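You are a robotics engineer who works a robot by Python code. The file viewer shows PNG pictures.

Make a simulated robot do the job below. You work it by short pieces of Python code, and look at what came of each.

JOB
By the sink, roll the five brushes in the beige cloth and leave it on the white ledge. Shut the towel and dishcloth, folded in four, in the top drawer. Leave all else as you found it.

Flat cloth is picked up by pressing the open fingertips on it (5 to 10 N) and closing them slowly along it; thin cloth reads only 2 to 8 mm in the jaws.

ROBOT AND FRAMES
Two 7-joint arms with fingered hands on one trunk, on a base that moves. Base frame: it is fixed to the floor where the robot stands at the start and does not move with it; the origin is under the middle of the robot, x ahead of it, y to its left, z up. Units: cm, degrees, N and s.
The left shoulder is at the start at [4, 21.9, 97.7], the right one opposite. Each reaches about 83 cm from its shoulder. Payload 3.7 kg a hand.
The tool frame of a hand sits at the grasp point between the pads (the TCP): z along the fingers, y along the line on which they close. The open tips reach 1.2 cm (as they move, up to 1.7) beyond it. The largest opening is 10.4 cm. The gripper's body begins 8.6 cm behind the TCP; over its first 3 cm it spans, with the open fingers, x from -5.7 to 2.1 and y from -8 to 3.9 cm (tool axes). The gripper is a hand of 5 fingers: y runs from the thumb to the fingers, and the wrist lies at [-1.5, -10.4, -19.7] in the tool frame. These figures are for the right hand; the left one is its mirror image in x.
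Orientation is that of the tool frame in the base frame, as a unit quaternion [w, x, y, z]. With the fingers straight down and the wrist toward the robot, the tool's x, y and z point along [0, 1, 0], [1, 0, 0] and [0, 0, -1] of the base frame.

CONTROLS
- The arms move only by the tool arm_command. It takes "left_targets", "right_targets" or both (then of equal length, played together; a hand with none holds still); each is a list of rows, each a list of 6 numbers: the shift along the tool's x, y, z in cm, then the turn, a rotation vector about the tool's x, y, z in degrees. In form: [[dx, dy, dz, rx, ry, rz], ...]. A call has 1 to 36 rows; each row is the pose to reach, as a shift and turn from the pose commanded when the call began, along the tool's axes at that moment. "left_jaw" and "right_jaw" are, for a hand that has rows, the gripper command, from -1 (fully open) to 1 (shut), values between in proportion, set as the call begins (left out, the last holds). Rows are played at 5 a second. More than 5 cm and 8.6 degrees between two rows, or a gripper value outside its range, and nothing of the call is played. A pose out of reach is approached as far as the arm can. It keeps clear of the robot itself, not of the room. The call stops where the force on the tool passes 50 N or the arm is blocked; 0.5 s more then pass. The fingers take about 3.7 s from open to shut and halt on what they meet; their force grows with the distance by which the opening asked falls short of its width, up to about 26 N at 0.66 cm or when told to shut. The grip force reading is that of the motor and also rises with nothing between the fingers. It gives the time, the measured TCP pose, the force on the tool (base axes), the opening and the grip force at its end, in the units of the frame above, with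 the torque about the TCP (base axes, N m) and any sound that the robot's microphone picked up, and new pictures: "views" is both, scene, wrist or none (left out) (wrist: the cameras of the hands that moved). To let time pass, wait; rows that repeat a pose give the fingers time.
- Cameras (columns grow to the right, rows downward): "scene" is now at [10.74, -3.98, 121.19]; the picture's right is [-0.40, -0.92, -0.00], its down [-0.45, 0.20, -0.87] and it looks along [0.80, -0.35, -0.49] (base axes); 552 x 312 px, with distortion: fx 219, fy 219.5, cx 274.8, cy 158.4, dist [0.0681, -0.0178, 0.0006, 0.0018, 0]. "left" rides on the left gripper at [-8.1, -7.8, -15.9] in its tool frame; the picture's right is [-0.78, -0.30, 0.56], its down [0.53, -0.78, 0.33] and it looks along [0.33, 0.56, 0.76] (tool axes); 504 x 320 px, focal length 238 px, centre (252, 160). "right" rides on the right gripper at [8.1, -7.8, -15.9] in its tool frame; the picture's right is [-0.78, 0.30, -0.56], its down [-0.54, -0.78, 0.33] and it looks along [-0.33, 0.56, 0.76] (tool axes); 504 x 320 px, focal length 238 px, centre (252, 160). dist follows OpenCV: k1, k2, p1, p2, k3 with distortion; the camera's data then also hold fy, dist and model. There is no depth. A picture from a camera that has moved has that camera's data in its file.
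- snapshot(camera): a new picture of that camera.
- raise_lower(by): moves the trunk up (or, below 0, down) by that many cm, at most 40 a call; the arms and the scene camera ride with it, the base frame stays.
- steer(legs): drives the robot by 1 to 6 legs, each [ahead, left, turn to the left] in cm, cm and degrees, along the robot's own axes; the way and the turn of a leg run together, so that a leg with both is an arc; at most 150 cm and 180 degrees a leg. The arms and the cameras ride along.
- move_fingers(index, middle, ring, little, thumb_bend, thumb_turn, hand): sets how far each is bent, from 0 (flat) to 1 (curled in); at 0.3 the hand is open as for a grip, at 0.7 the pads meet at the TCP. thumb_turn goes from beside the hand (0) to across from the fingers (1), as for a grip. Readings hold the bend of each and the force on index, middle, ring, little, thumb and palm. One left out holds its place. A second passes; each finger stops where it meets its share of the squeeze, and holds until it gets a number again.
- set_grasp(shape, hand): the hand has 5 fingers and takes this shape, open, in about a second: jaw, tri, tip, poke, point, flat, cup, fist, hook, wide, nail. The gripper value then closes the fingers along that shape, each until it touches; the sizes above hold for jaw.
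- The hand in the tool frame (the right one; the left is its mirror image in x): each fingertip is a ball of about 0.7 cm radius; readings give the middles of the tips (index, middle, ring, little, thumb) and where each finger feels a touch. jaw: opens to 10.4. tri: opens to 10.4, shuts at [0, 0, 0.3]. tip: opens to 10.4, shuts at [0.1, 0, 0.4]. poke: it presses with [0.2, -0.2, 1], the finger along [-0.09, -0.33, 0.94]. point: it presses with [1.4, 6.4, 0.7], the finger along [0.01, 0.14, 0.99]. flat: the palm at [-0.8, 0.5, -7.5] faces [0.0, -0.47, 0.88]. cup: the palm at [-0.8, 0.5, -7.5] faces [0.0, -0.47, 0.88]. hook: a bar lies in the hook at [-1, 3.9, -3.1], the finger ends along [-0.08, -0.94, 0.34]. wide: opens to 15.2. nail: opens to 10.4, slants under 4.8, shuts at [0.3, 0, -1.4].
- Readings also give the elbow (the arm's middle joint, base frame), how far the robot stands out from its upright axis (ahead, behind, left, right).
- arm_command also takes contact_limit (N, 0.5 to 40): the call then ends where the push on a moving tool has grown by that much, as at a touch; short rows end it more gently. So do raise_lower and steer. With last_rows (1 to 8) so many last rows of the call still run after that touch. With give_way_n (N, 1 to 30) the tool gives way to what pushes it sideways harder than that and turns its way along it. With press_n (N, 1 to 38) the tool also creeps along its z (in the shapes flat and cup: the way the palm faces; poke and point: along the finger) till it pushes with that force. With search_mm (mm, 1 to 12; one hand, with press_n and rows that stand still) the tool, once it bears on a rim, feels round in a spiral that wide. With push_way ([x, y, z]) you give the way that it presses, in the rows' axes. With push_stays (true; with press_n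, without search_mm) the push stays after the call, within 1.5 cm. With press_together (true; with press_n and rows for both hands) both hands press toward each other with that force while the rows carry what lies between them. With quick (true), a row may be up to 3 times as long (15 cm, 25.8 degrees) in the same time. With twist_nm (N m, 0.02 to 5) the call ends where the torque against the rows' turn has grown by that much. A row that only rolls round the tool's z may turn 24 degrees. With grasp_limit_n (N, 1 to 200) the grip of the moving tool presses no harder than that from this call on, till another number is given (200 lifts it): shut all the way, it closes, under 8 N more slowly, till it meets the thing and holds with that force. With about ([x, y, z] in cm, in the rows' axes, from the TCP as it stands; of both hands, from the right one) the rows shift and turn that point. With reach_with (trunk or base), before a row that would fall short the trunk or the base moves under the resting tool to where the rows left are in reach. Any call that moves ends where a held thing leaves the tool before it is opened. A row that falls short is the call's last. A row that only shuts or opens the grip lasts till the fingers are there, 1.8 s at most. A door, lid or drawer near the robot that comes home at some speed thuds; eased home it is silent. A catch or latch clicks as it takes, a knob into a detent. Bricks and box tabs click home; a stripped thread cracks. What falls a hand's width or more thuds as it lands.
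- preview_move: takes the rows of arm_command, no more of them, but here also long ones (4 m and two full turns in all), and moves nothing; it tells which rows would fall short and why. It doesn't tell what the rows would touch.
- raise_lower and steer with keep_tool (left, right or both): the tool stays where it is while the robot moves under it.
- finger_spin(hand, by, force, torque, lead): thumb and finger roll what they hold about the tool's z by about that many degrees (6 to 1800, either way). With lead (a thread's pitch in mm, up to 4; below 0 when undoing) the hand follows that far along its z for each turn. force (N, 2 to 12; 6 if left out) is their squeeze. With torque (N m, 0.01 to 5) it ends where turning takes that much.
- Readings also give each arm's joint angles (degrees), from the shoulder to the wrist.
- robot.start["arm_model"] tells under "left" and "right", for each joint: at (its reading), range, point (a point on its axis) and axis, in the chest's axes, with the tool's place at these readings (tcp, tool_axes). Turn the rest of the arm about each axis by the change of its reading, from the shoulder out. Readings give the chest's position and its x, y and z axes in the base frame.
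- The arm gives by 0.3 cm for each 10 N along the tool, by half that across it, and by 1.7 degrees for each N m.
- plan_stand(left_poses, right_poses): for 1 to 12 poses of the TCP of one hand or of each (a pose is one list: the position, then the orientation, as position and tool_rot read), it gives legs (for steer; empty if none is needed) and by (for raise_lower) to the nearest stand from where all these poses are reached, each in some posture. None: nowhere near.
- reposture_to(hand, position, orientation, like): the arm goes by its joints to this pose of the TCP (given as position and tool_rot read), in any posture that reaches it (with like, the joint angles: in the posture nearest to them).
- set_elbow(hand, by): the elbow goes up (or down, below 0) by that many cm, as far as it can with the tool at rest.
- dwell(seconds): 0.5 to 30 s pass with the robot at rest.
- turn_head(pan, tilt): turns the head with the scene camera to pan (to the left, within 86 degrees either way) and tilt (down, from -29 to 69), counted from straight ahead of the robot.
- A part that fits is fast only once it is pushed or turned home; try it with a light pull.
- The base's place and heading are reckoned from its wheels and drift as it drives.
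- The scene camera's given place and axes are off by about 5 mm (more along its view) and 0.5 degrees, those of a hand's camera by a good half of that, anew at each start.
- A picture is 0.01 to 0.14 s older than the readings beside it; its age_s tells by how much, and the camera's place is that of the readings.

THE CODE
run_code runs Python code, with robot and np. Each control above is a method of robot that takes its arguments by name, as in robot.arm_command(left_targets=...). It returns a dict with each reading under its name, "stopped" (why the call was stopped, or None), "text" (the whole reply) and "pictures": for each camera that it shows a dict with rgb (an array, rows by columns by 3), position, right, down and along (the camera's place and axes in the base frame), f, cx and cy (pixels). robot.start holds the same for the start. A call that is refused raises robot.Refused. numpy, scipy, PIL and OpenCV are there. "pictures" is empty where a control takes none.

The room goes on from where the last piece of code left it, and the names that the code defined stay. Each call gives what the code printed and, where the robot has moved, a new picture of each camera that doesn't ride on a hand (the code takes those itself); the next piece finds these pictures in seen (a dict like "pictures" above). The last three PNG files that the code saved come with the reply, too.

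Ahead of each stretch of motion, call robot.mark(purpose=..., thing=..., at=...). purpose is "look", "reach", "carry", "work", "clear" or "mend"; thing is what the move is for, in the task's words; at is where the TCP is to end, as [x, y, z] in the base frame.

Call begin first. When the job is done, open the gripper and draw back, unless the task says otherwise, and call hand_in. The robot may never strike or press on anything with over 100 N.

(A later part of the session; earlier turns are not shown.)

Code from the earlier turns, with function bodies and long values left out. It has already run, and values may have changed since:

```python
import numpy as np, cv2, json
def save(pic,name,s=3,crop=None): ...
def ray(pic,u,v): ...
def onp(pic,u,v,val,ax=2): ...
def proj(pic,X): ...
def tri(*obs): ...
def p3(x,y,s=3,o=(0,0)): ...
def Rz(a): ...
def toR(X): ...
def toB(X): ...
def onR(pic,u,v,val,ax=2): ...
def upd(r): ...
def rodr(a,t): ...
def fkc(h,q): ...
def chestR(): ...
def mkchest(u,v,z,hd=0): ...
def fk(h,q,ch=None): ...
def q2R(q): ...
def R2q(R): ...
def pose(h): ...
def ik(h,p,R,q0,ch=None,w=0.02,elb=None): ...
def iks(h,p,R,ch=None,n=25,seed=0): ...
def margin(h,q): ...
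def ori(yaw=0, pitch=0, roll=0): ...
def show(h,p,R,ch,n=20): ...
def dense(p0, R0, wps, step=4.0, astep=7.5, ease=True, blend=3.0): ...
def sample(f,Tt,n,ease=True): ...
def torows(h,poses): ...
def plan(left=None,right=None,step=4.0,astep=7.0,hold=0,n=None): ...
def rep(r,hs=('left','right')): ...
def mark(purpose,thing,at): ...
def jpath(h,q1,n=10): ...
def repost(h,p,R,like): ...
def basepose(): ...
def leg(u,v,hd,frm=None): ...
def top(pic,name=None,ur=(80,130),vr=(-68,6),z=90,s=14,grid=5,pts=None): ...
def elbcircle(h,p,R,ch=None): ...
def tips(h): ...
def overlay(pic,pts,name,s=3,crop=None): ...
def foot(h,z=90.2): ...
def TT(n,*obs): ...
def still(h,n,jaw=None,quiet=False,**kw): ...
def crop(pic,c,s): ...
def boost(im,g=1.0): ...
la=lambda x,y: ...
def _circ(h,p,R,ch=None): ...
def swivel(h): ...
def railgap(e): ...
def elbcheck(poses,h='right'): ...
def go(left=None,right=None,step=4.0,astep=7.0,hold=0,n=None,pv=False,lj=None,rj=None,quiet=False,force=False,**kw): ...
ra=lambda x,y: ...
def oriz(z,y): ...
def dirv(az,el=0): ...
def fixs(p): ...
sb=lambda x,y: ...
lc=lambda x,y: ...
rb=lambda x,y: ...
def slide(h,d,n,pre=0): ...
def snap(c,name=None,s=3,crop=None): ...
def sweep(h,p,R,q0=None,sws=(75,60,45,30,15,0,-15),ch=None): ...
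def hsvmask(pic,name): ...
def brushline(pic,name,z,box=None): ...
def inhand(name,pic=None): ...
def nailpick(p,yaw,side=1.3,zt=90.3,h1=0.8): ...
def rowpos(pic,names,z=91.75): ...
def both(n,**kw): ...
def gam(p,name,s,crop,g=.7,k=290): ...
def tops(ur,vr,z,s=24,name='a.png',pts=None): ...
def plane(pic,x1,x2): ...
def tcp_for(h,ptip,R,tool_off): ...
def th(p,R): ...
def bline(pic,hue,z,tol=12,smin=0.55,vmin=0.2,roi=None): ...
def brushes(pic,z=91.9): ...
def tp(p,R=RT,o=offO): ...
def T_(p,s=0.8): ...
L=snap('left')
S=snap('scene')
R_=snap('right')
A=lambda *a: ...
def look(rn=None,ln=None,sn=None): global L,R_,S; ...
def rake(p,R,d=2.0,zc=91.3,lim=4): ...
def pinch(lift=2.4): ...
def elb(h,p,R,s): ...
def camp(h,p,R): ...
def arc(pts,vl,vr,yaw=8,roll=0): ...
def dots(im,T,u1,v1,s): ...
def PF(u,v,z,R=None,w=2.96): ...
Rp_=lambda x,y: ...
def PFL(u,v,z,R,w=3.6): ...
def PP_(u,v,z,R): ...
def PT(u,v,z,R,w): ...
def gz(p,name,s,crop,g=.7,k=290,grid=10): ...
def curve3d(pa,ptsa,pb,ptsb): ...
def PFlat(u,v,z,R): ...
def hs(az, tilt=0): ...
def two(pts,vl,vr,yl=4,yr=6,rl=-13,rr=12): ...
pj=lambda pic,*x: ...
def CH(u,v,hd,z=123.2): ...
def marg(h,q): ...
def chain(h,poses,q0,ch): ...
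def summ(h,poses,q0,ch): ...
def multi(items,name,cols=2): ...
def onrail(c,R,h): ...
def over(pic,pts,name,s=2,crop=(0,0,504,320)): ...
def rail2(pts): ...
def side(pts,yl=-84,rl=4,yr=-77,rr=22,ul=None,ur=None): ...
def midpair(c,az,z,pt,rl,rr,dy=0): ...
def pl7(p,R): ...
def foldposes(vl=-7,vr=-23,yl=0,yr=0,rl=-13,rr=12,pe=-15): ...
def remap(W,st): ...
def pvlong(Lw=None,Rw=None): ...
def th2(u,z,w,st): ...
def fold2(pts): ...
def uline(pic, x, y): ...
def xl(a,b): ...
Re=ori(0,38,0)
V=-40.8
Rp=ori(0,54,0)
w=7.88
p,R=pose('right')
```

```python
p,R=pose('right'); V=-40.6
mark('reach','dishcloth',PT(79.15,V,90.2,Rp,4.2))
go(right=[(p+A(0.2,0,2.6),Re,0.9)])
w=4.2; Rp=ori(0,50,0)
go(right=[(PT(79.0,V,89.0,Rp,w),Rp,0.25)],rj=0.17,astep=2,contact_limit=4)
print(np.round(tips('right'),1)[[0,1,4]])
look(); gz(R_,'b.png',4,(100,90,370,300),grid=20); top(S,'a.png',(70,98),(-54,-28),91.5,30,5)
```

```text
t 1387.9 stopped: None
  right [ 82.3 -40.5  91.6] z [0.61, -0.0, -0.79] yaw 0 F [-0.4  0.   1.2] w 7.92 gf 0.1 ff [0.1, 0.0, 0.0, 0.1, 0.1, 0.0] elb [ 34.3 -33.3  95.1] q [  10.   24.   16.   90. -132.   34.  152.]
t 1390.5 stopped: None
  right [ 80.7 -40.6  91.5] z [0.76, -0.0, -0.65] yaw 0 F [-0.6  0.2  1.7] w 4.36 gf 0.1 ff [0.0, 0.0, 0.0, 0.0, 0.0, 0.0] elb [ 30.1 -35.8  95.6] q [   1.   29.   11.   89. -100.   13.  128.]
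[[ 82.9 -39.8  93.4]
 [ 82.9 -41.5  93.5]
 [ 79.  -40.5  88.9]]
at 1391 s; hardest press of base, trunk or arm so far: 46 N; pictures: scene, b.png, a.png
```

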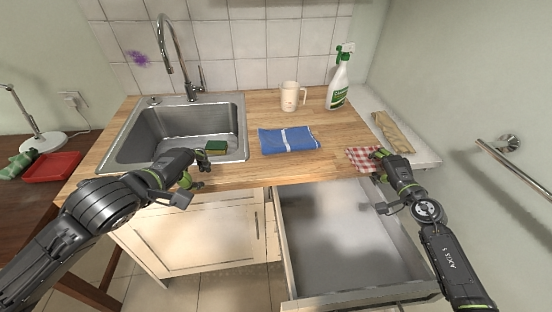

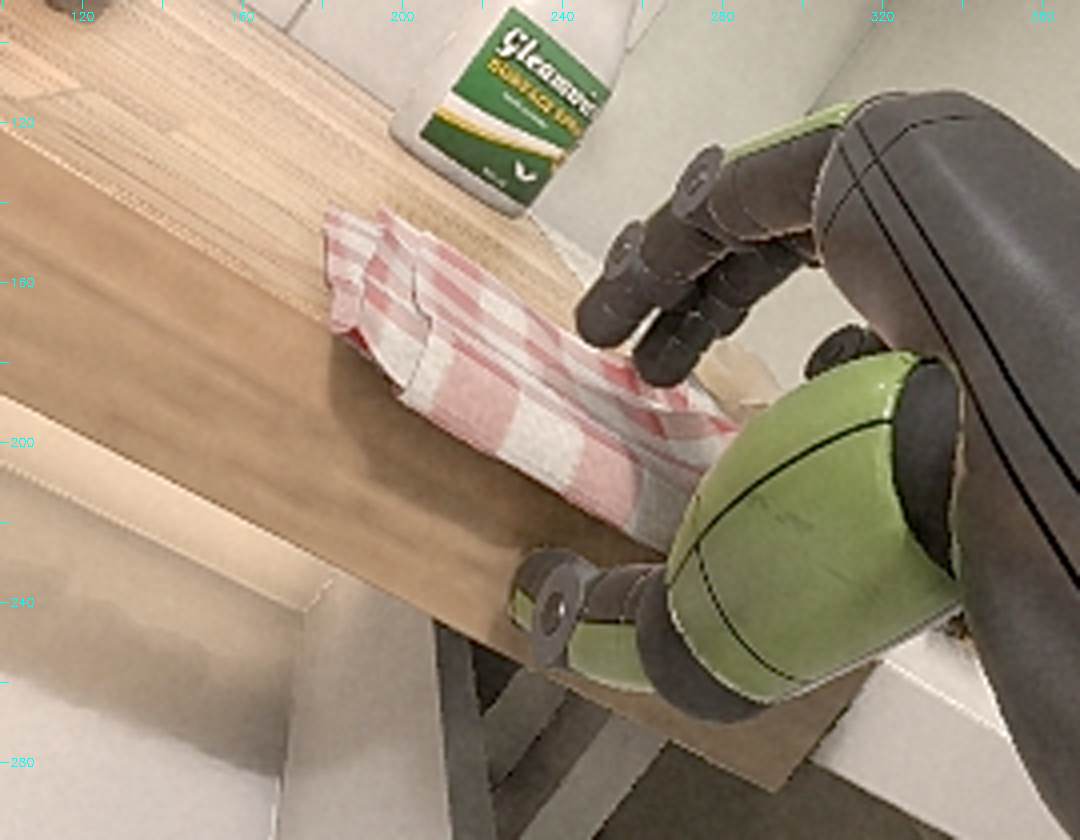

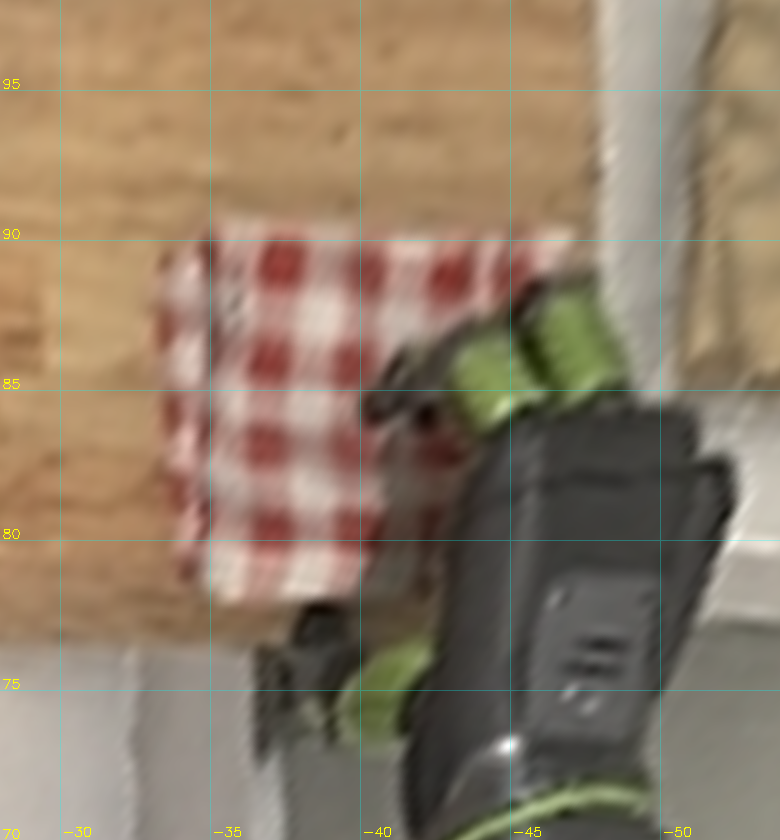

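```python
mark('work','dishcloth',PT(79.35,V,91.1,Rp,w))
go(right=[(PT(79.3,V,90.2,Rp,w),Rp,0.6),(PT(79.35,V,91.15,Rp,w),Rp,0.5)],contact_limit=4)
p,R=pose('right')
go(right=[(p+A(-0.4,0,-0.1),Rp,0.07)],rj=1,hold=3,grasp_limit_n=11)
print(np.round(tips('right'),1)[[0,1,4]])
look(); gz(R_,'b.png',4,(100,90,370,300),grid=20); top(S,'a.png',(70,98),(-54,-28),91.5,30,5)
```

```text
t 1392.8 stopped: None
  right [ 81.  -40.6  93.5] z [0.77, 0.0, -0.64] yaw 0 F [-0.5  0.   1.5] w 4.36 gf 0.0 ff [0.0, 0.1, 0.1, 0.0, 0.1, 0.0] elb [ 30.6 -35.5  95.5] q [   2.   28.   13.   91. -108.   17.  135.]
t 1396.8 stopped: None
  right [ 80.6 -40.6  93.4] z [0.77, 0.0, -0.64] yaw 0 F [-0.3 -0.1  1.6] w 0.0 gf 10.9 ff [0.0, 0.1, 0.0, 0.1, 0.1, 0.0] elb [ 30.2 -35.4  95.5] q [   1.   28.   14.   92. -107.   16.  135.]
[[ 80.7 -39.8  93. ]
 [ 80.8 -41.3  93.1]
 [ 79.8 -40.5  92. ]]
at 1397 s; hardest press of base, trunk or arm so far: 46 N; pictures: scene, b.png, a.png
```

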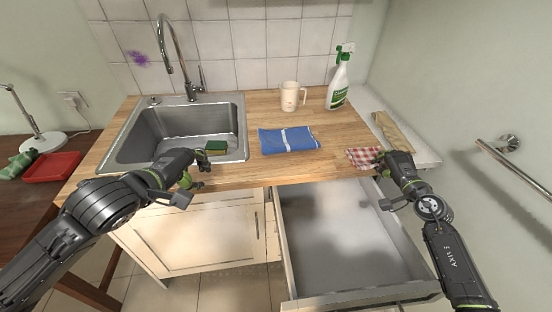

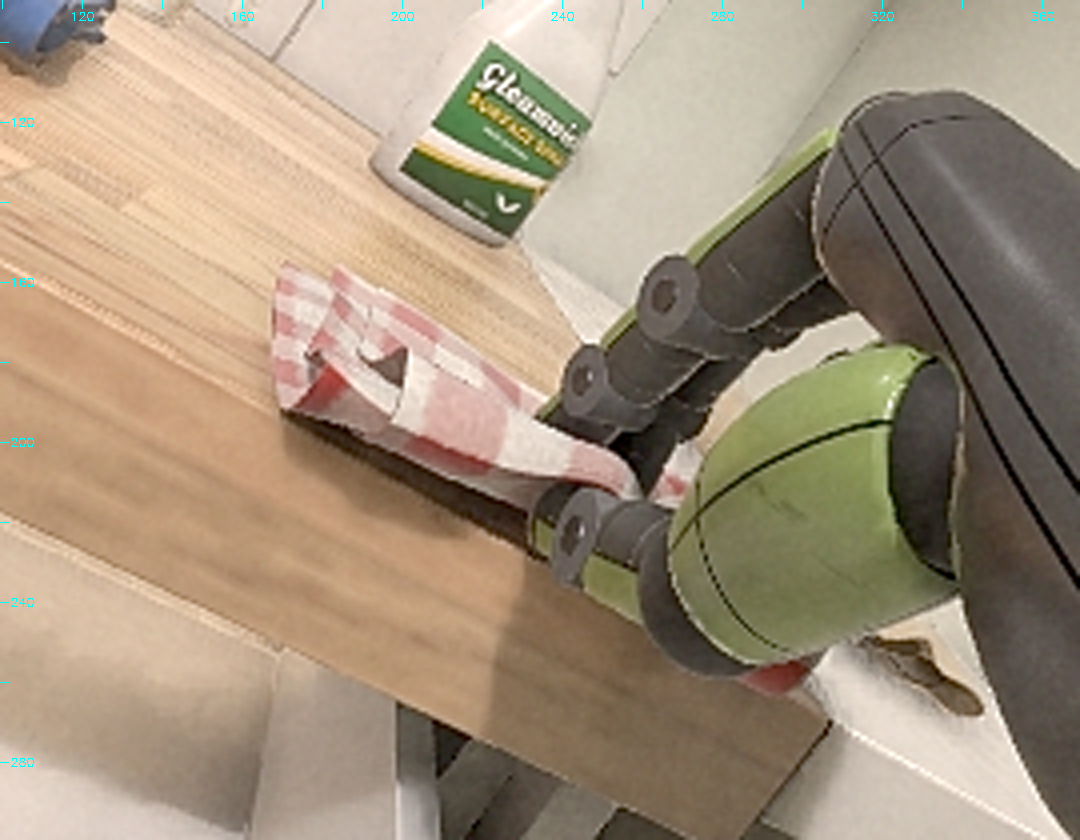

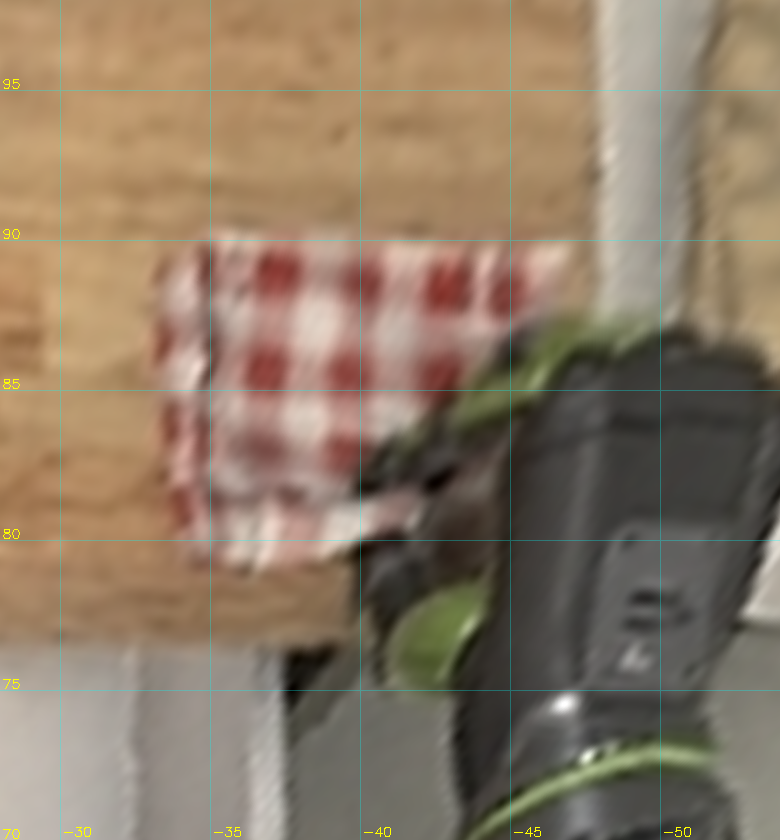

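```python
mark('carry','dishcloth',A(62,-32,78))
Ra=ori(0,46,0)
go(right=[(PP_(79.6,-39.2,93.0,Rp),Rp,0.7),(PP_(76.5,-35.5,93.0,Ra),Ra,1.0)])
look(); gz(R_,'b.png',4,(100,90,370,300),grid=20); top(S,'a.png',(70,98),(-54,-24),91.5,26,5)
VD=-32
def dd(pts): return [(PP_(u,v,z,ori(0,pt,0)),ori(0,pt,0),st) for u,v,z,pt,st in pts]
W1=dd([(72,-33,93.2,38,1.3),(67,VD,93,28,1.5),(59,VD,90.5,14,2),(54,VD,88.3,6,1.5)])
W2=dd([(54.3,VD,86,3,1.2),(57,VD,82.3,-3,1.2),(60,VD,79.3,-8,1.2),(62.3,VD,77.3,-12,1),(66,VD,77.3,-12,1.5),(66,VD,90,0,3)])
print(pvlong(None,W1+W2))
```

```text
t 1399.0 stopped: None
  right [ 76.3 -35.5  93.3] z [0.72, -0.01, -0.69] yaw 0 F [-0.4  0.1  1.7] w 0.0 gf 11.2 ff [0.1, 0.1, 0.1, 0.0, 0.0, 0.0] elb [ 27.5 -28.4  92.5] q [  -4.   14.   21.  107. -131.   29.  147.]
every row is in reach
right fingertips at the last pose, as now bent (base frame): [[60.3, -40.8, 90.0], [60.2, -42.4, 90.0], [59.6, -44.0, 96.8], [59.2, -45.2, 97.3], [58.8, -41.3, 90.0]]
at 1399 s; hardest press of base, trunk or arm so far: 46 N; pictures: scene, b.png, a.png
```

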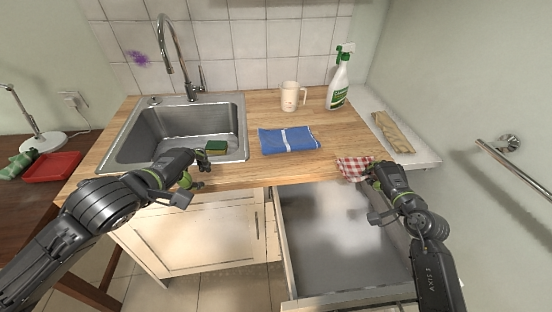

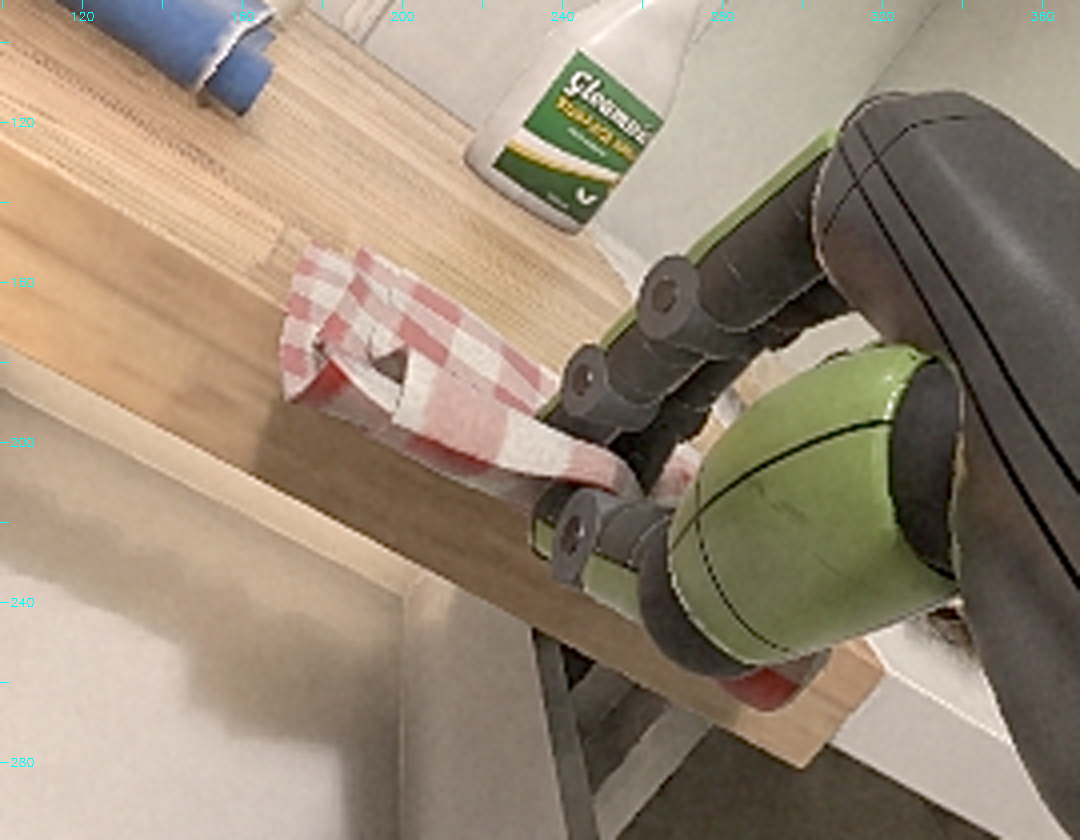

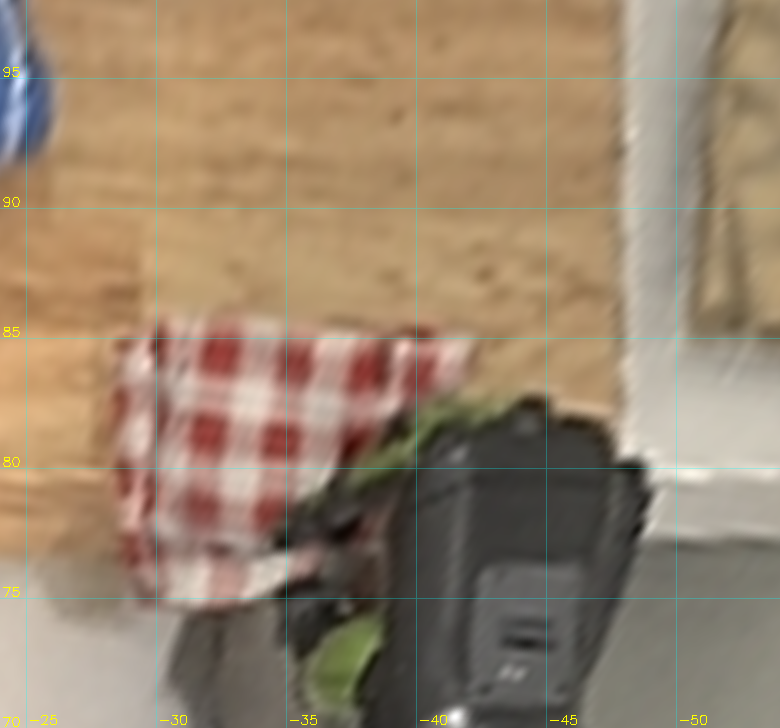

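```python
go(right=W1,astep=5,hold=1)
look(); gz(R_,'b.png',3,(80,60,420,320),grid=20); gz(S,'a.png',6,(280,180,470,312),grid=20); gz(L,'c.png',2,(0,0,504,320),grid=20)
```

```text
t 1403.5 stopped: None
  right [ 53.9 -32.   88.6] z [0.1, 0.0, -0.99] yaw 0 F [-0.1 -0.   0.2] w 0.0 gf 11.2 ff [0.0, 0.0, 0.0, 0.0, 0.1, 0.0] elb [ 16.  -26.5  94.3] q [ -25.   10.   31.  140. -146.   78.  168.]
at 1404 s; hardest press of base, trunk or arm so far: 46 N; pictures: scene, b.png, a.png, c.png
```

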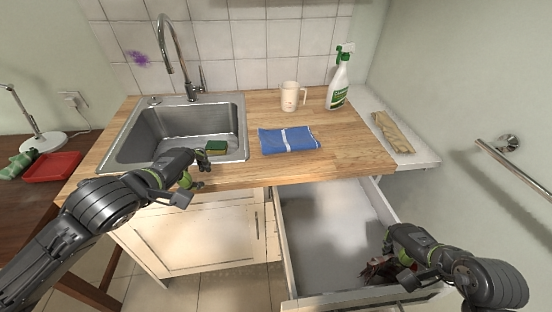

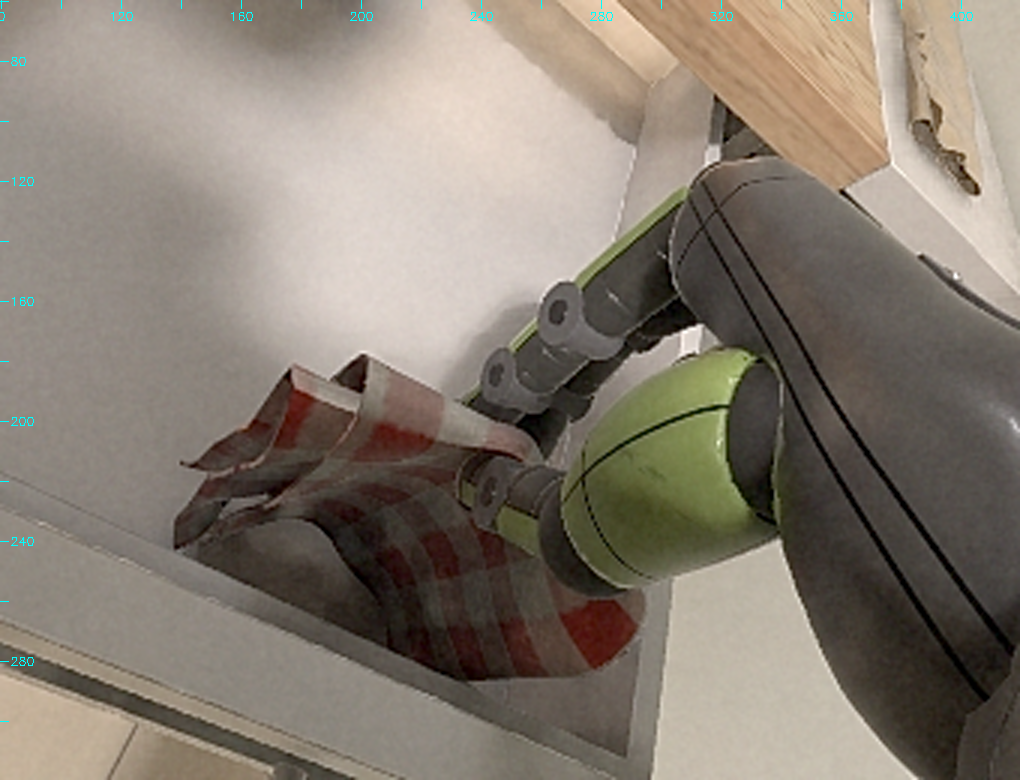

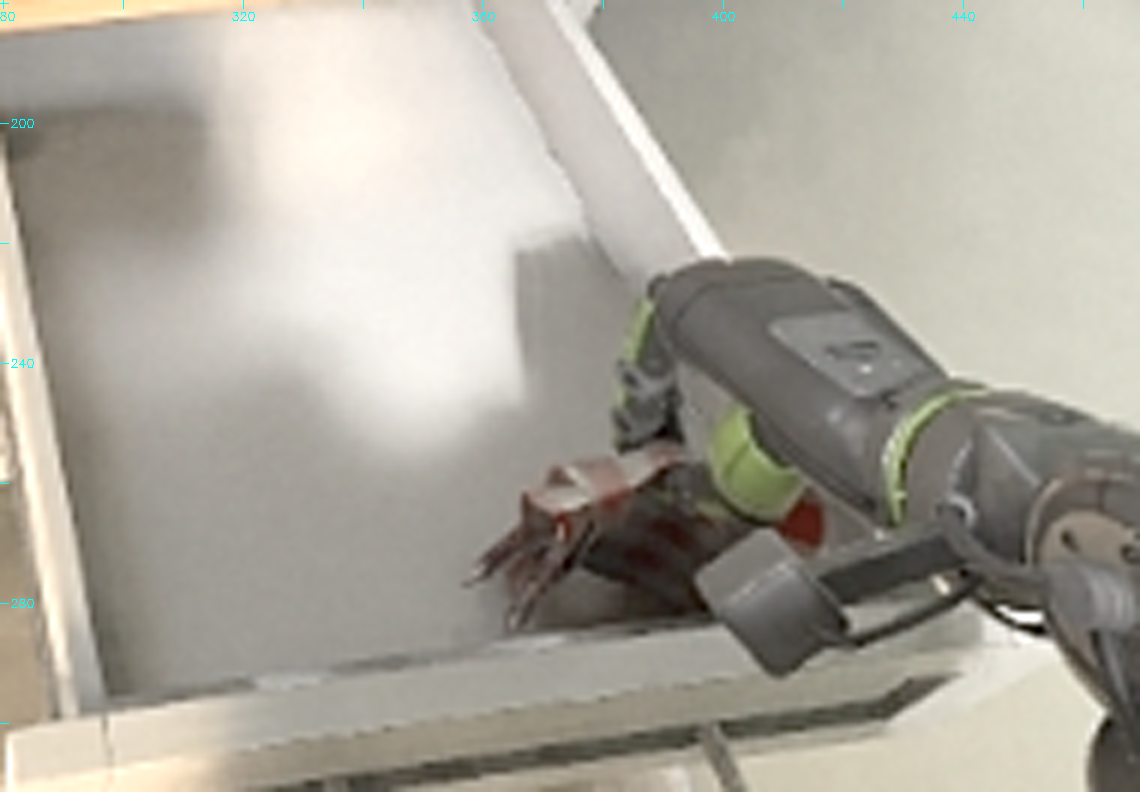

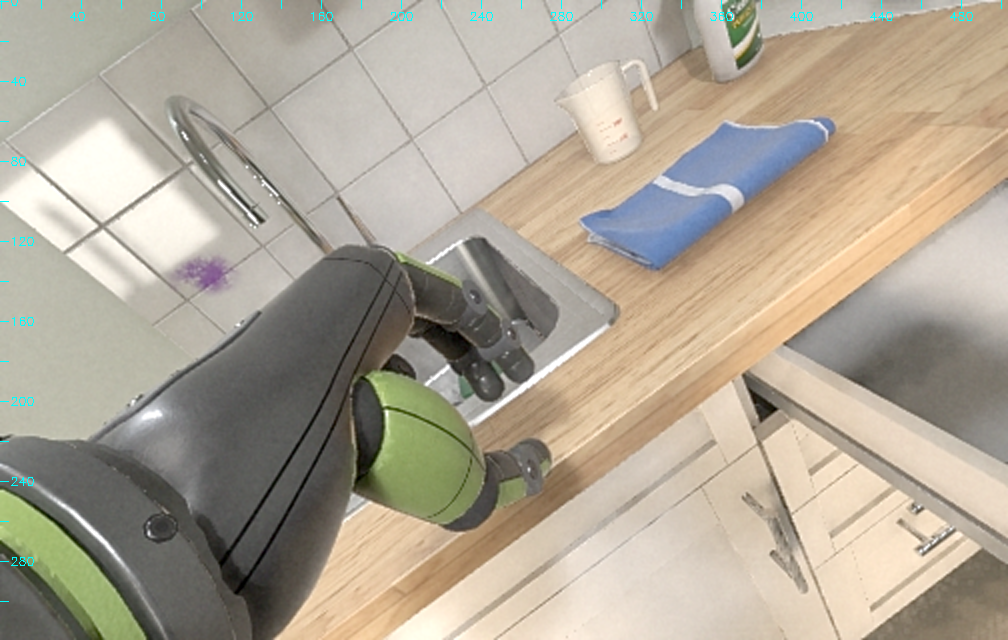

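```python
for z in (73,74,75.3): print(z,np.round(onR(R_,291.5,107.5,z),1))
TT('low left corner A',(R_,140,214),(S,357,277))
TT('low left corner B',(R_,138,242),(S,364,285))
TT('top left',(R_,177,181.5),(S,366.5,262))
print('box front inner top',[np.round(onR(R_,200,268.5,z),1) for z in (81,82,83)],'right inner corner',[np.round(onR(R_,288.5,312,z),1) for z in (81,82,83)])
print('right wall',xl(uline(R_,286,135),uline(S,372,206)), xl(uline(R_,316.5,105),uline(S,388,208)))
```

```text
73 [ 94.2 -44.4  73. ]
74 [ 92.5 -43.7  74. ]
75.3 [ 90.4 -42.9  75.3]
low left corner A [ 52.9 -26.1  77.5] [0.02, 0.02]
low left corner B [ 50.7 -27.3  76.7] [0.18, 0.18]
top left [ 53.3 -26.4  86.5] [0.05, 0.05]
box front inner top [array([ 49.7, -33. ,  81. ]), array([ 49.4, -32.6,  82. ]), array([ 49.2, -32.2,  83. ])] right inner corner [array([ 49.4, -44.5,  81. ]), array([ 49.1, -43.6,  82. ]), array([ 48.9, -42.6,  83. ])]
right wall [-35.2  87. ] [-39.4  87.1]
at 1404 s; hardest press of base, trunk or arm so far: 46 N; pictures: none, as the robot has not moved
```

```python
W2=dd([(55.0,VD,86.5,3,0.9),(57.3,VD,83.2,-3,1.1),(60,VD,80.4,-8,1.1),(62.3,VD,78.6,-12,0.9)])
go(right=W2,contact_limit=4)
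look(); gz(R_,'b.png',3,(60,60,420,320),grid=20); gz(S,'a.png',6,(280,180,470,312),grid=20)
```

```text
t 1409.4 stopped: None
  right [ 62.4 -32.1  79. ] z [-0.21, -0.01, -0.98] yaw 0 F [-0.2 -0.5 -0.5] w 0.0 gf 11.8 ff [0.0, 0.1, 0.0, 0.0, 0.0, 0.1] elb [ 28.4 -28.3  92.4] q [  -2.   14.   15.  109. -161.   85.  171.]
at 1409 s; hardest press of base, trunk or arm so far: 46 N; pictures: scene, b.png, a.png
```

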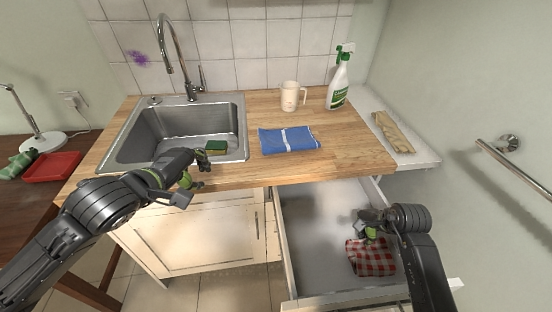

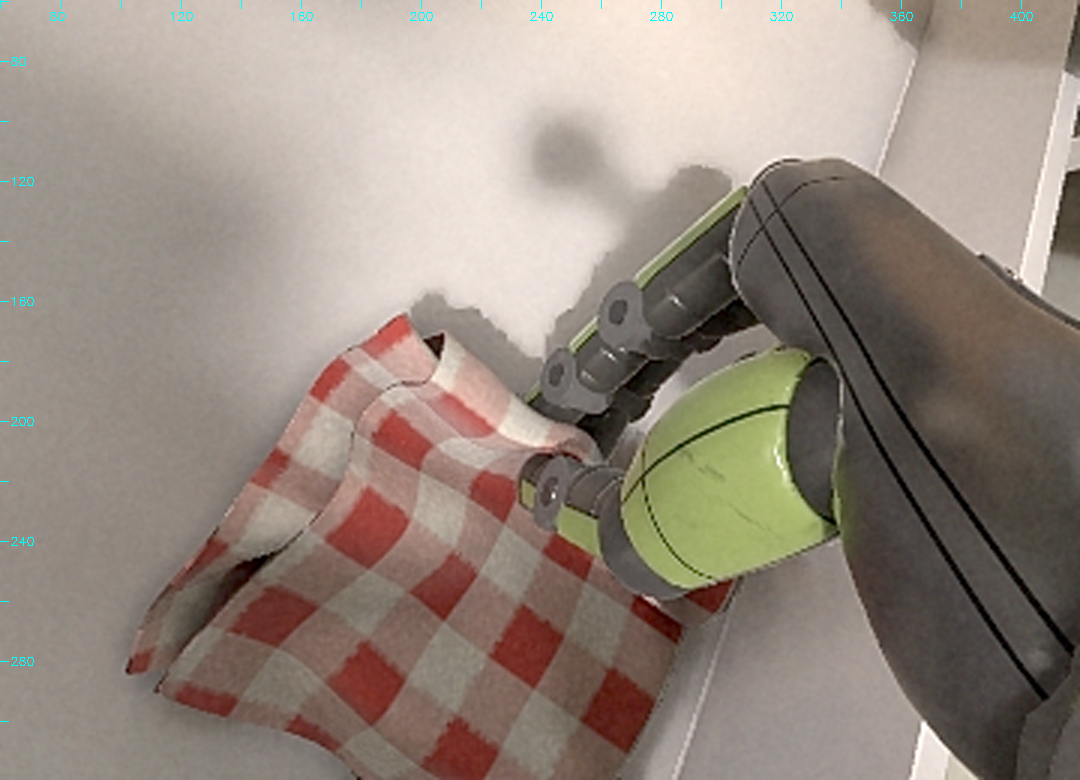

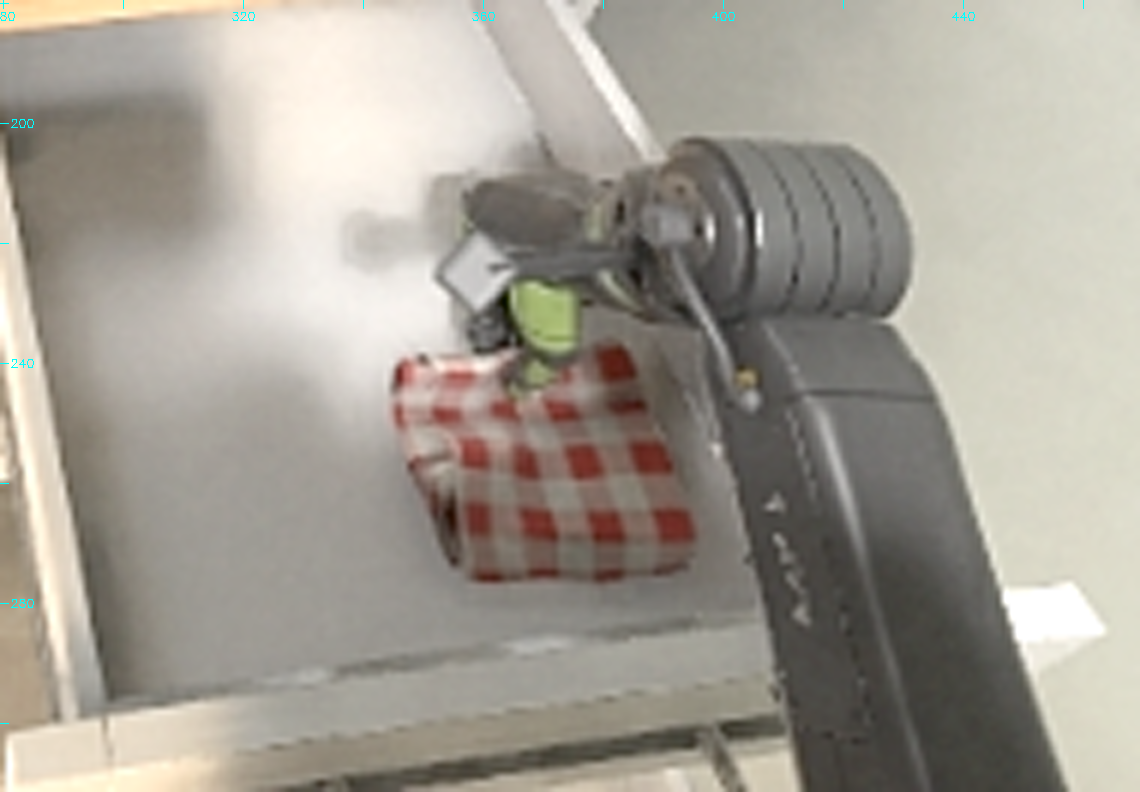

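```python
TT('free left A',(R_,102,283.5),(S,356,274))
TT('free left B',(R_,111.5,290),(S,358,276))
TT('fold left',(R_,194.5,164),(S,346.5,239))
TT('sq',(R_,183,287),(S,369,267))
TT('sq2',(R_,236,276),(S,377,256.3))
TT('sq3',(R_,267,296),(S,388,255.5))
print('right wall floor line',xl(uline(R_,295,290),uline(S,372,206)), xl(uline(R_,360,100),uline(S,372,206)), 'top',xl(uline(R_,405,110),uline(S,388,208)))
top(S,'a.png',(44,84),(-48,-4),76,20,5)
```

```text
free left A [ 53.4 -25.8  78.1] [0.02, 0.02]
free left B [ 53.1 -26.6  77.2] [0.06, 0.06]
fold left [ 62.6 -26.6  79.5] [0.1, 0.1]
sq [ 54.9 -30.7  77.6] [0.17, 0.17]
sq2 [ 57.  -33.7  78.8] [0.12, 0.12]
sq3 [ 56.7 -36.5  79.4] [0.1, 0.1]
right wall floor line [-41.1  77.2] [-40.   78.9] top [-41.7  83.6]
at 1409 s; hardest press of base, trunk or arm so far: 46 N; pictures: a.png
```

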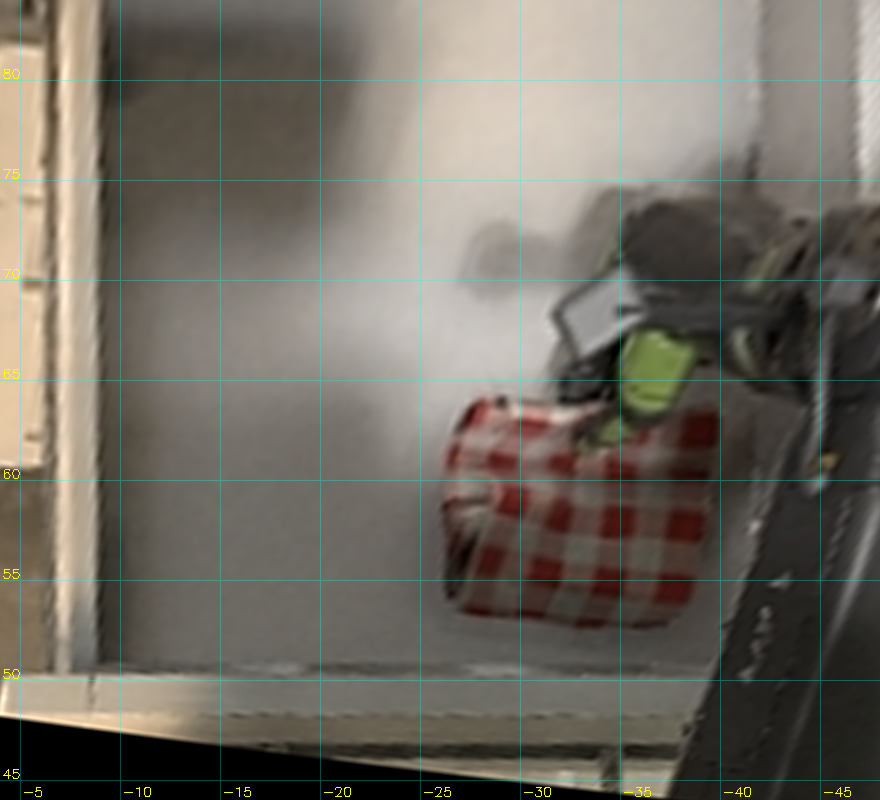

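```python
go(right=dd([(63.2,VD,78.0,-12,0.5),(63.7,VD,77.3,-12,0.4)]),contact_limit=3)
look(); gz(R_,'c.png',3,(60,60,420,320),grid=20)
mark('clear','dishcloth',A(67,VD,88))
still('right',2,jaw=0.55)
look(); gz(R_,'b.png',3,(60,60,420,320),grid=20); gz(S,'a.png',6,(280,180,470,312),grid=20)
print(np.round(tips('right'),1)[[0,1,4]])
```

```text
t 1411.0 stopped: None
  right [ 63.7 -32.   77.6] z [-0.21, 0.0, -0.98] yaw 0 F [-0.1 -0.8  0.4] w 0.0 gf 10.8 ff [0.1, 0.1, 0.0, 0.0, 0.1, 0.0] elb [ 29.5 -28.1  92.4] q [  -0.   14.   14.  105. -162.   82.  170.]
t 1412.2 stopped: None
  right [ 63.7 -32.   77.6] z [-0.21, 0.0, -0.98] yaw 0 F [-0.1 -0.7 -0.5] w 2.48 gf 0.1 ff [0.1, 0.1, 0.0, 0.0, 0.0, 0.0] elb [ 29.5 -28.1  92.4] q [  -0.   14.   14.  104. -162.   82.  170.]
[[ 65.5 -31.1  76.8]
 [ 65.5 -32.8  76.7]
 [ 61.8 -32.   77.8]]
at 1412 s; hardest press of base, trunk or arm so far: 46 N; pictures: scene, c.png, b.png, a.png
```

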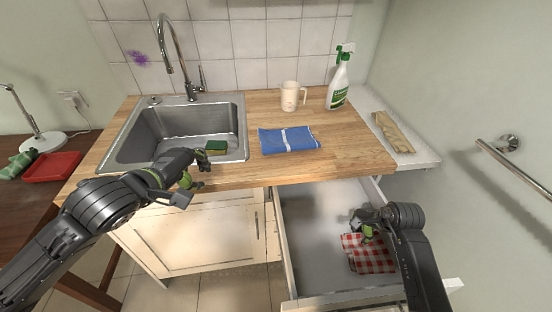

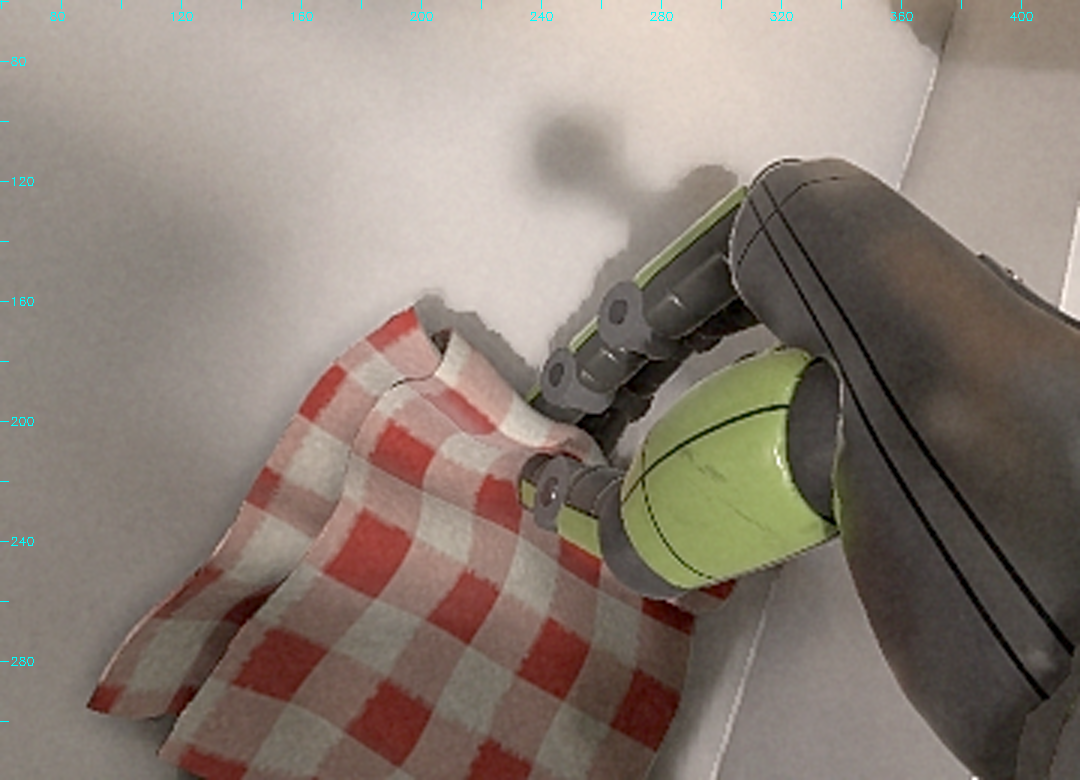

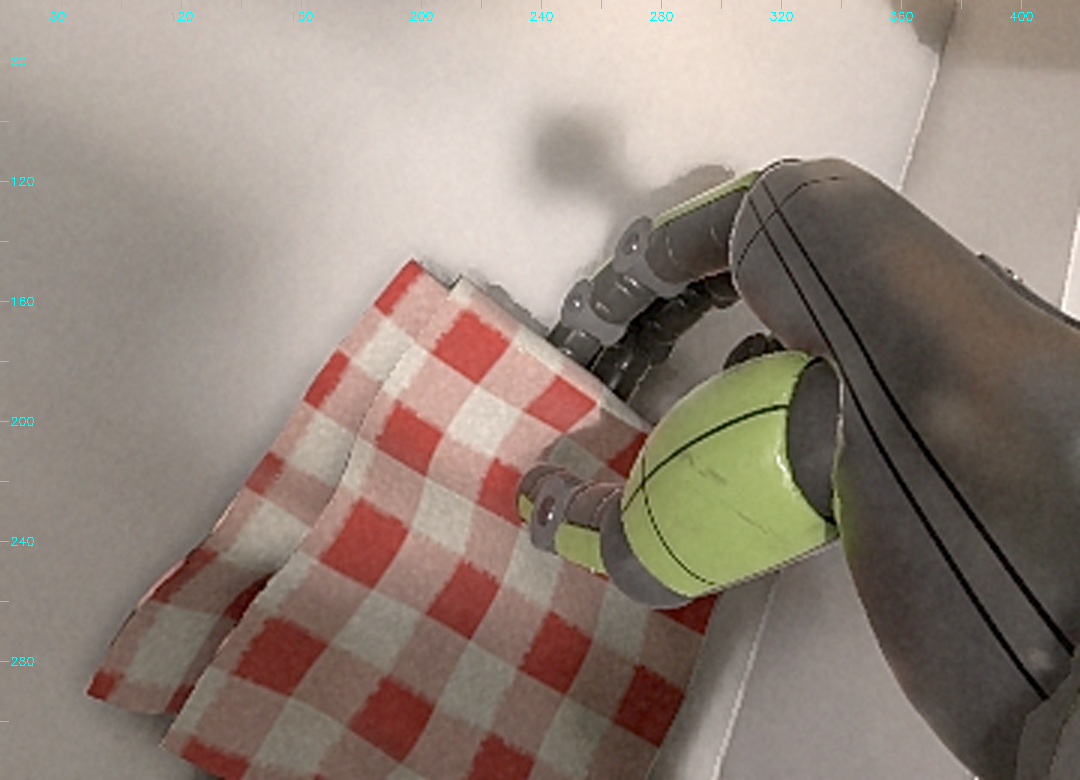

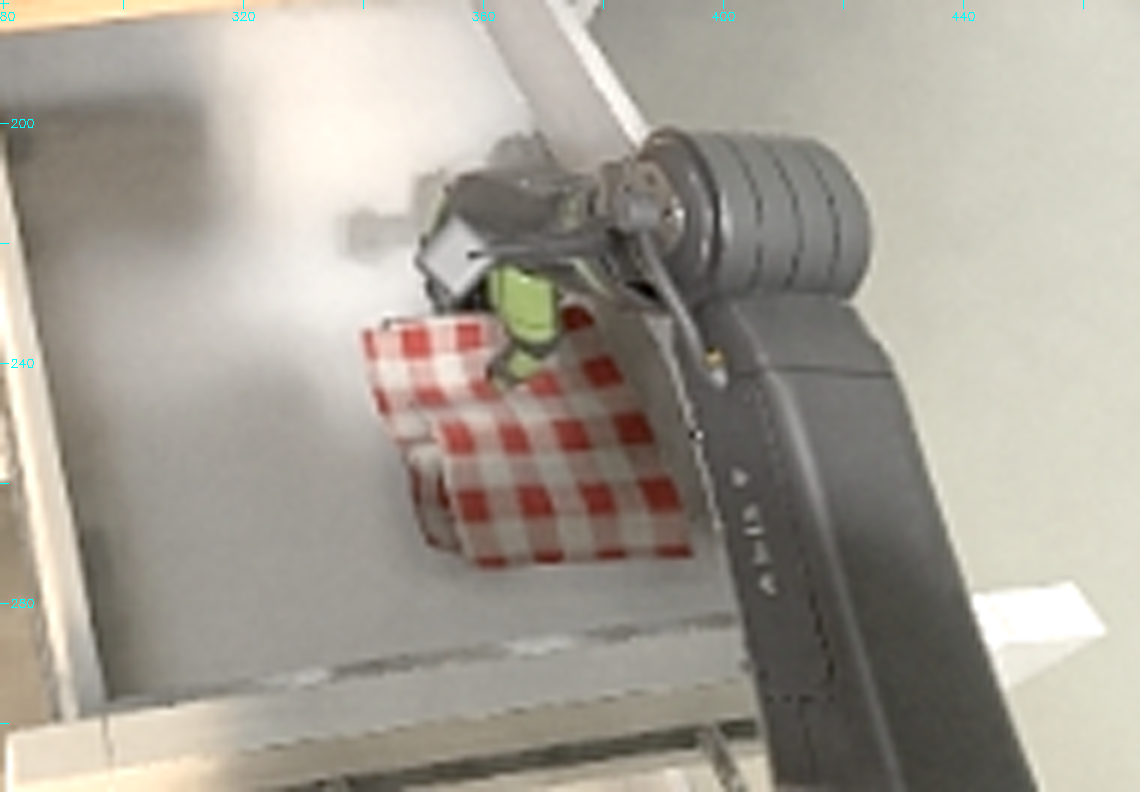

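```python
go(right=dd([(65.5,VD,77.9,-12,0.7),(66,VD,82,-6,1.5),(63,VD+1,89,6,2.5)]))
look(); gz(R_,'b.png',3,(60,60,420,320),grid=20); gz(S,'a.png',10,(320,205,430,300),grid=10)
```

```text
t 1414.7 stopped: None
  right [ 62.9 -31.   89.4] z [0.1, -0.0, -0.99] yaw 0 F [0.3 0.2 0. ] w 2.48 gf 0.1 ff [0.0, 0.0, 0.0, 0.0, 0.1, 0.0] elb [ 26.4 -26.7  92.1] q [  -6.   11.   22.  129. -157.   84.  171.]
at 1415 s; hardest press of base, trunk or arm so far: 46 N; pictures: scene, b.png, a.png
```

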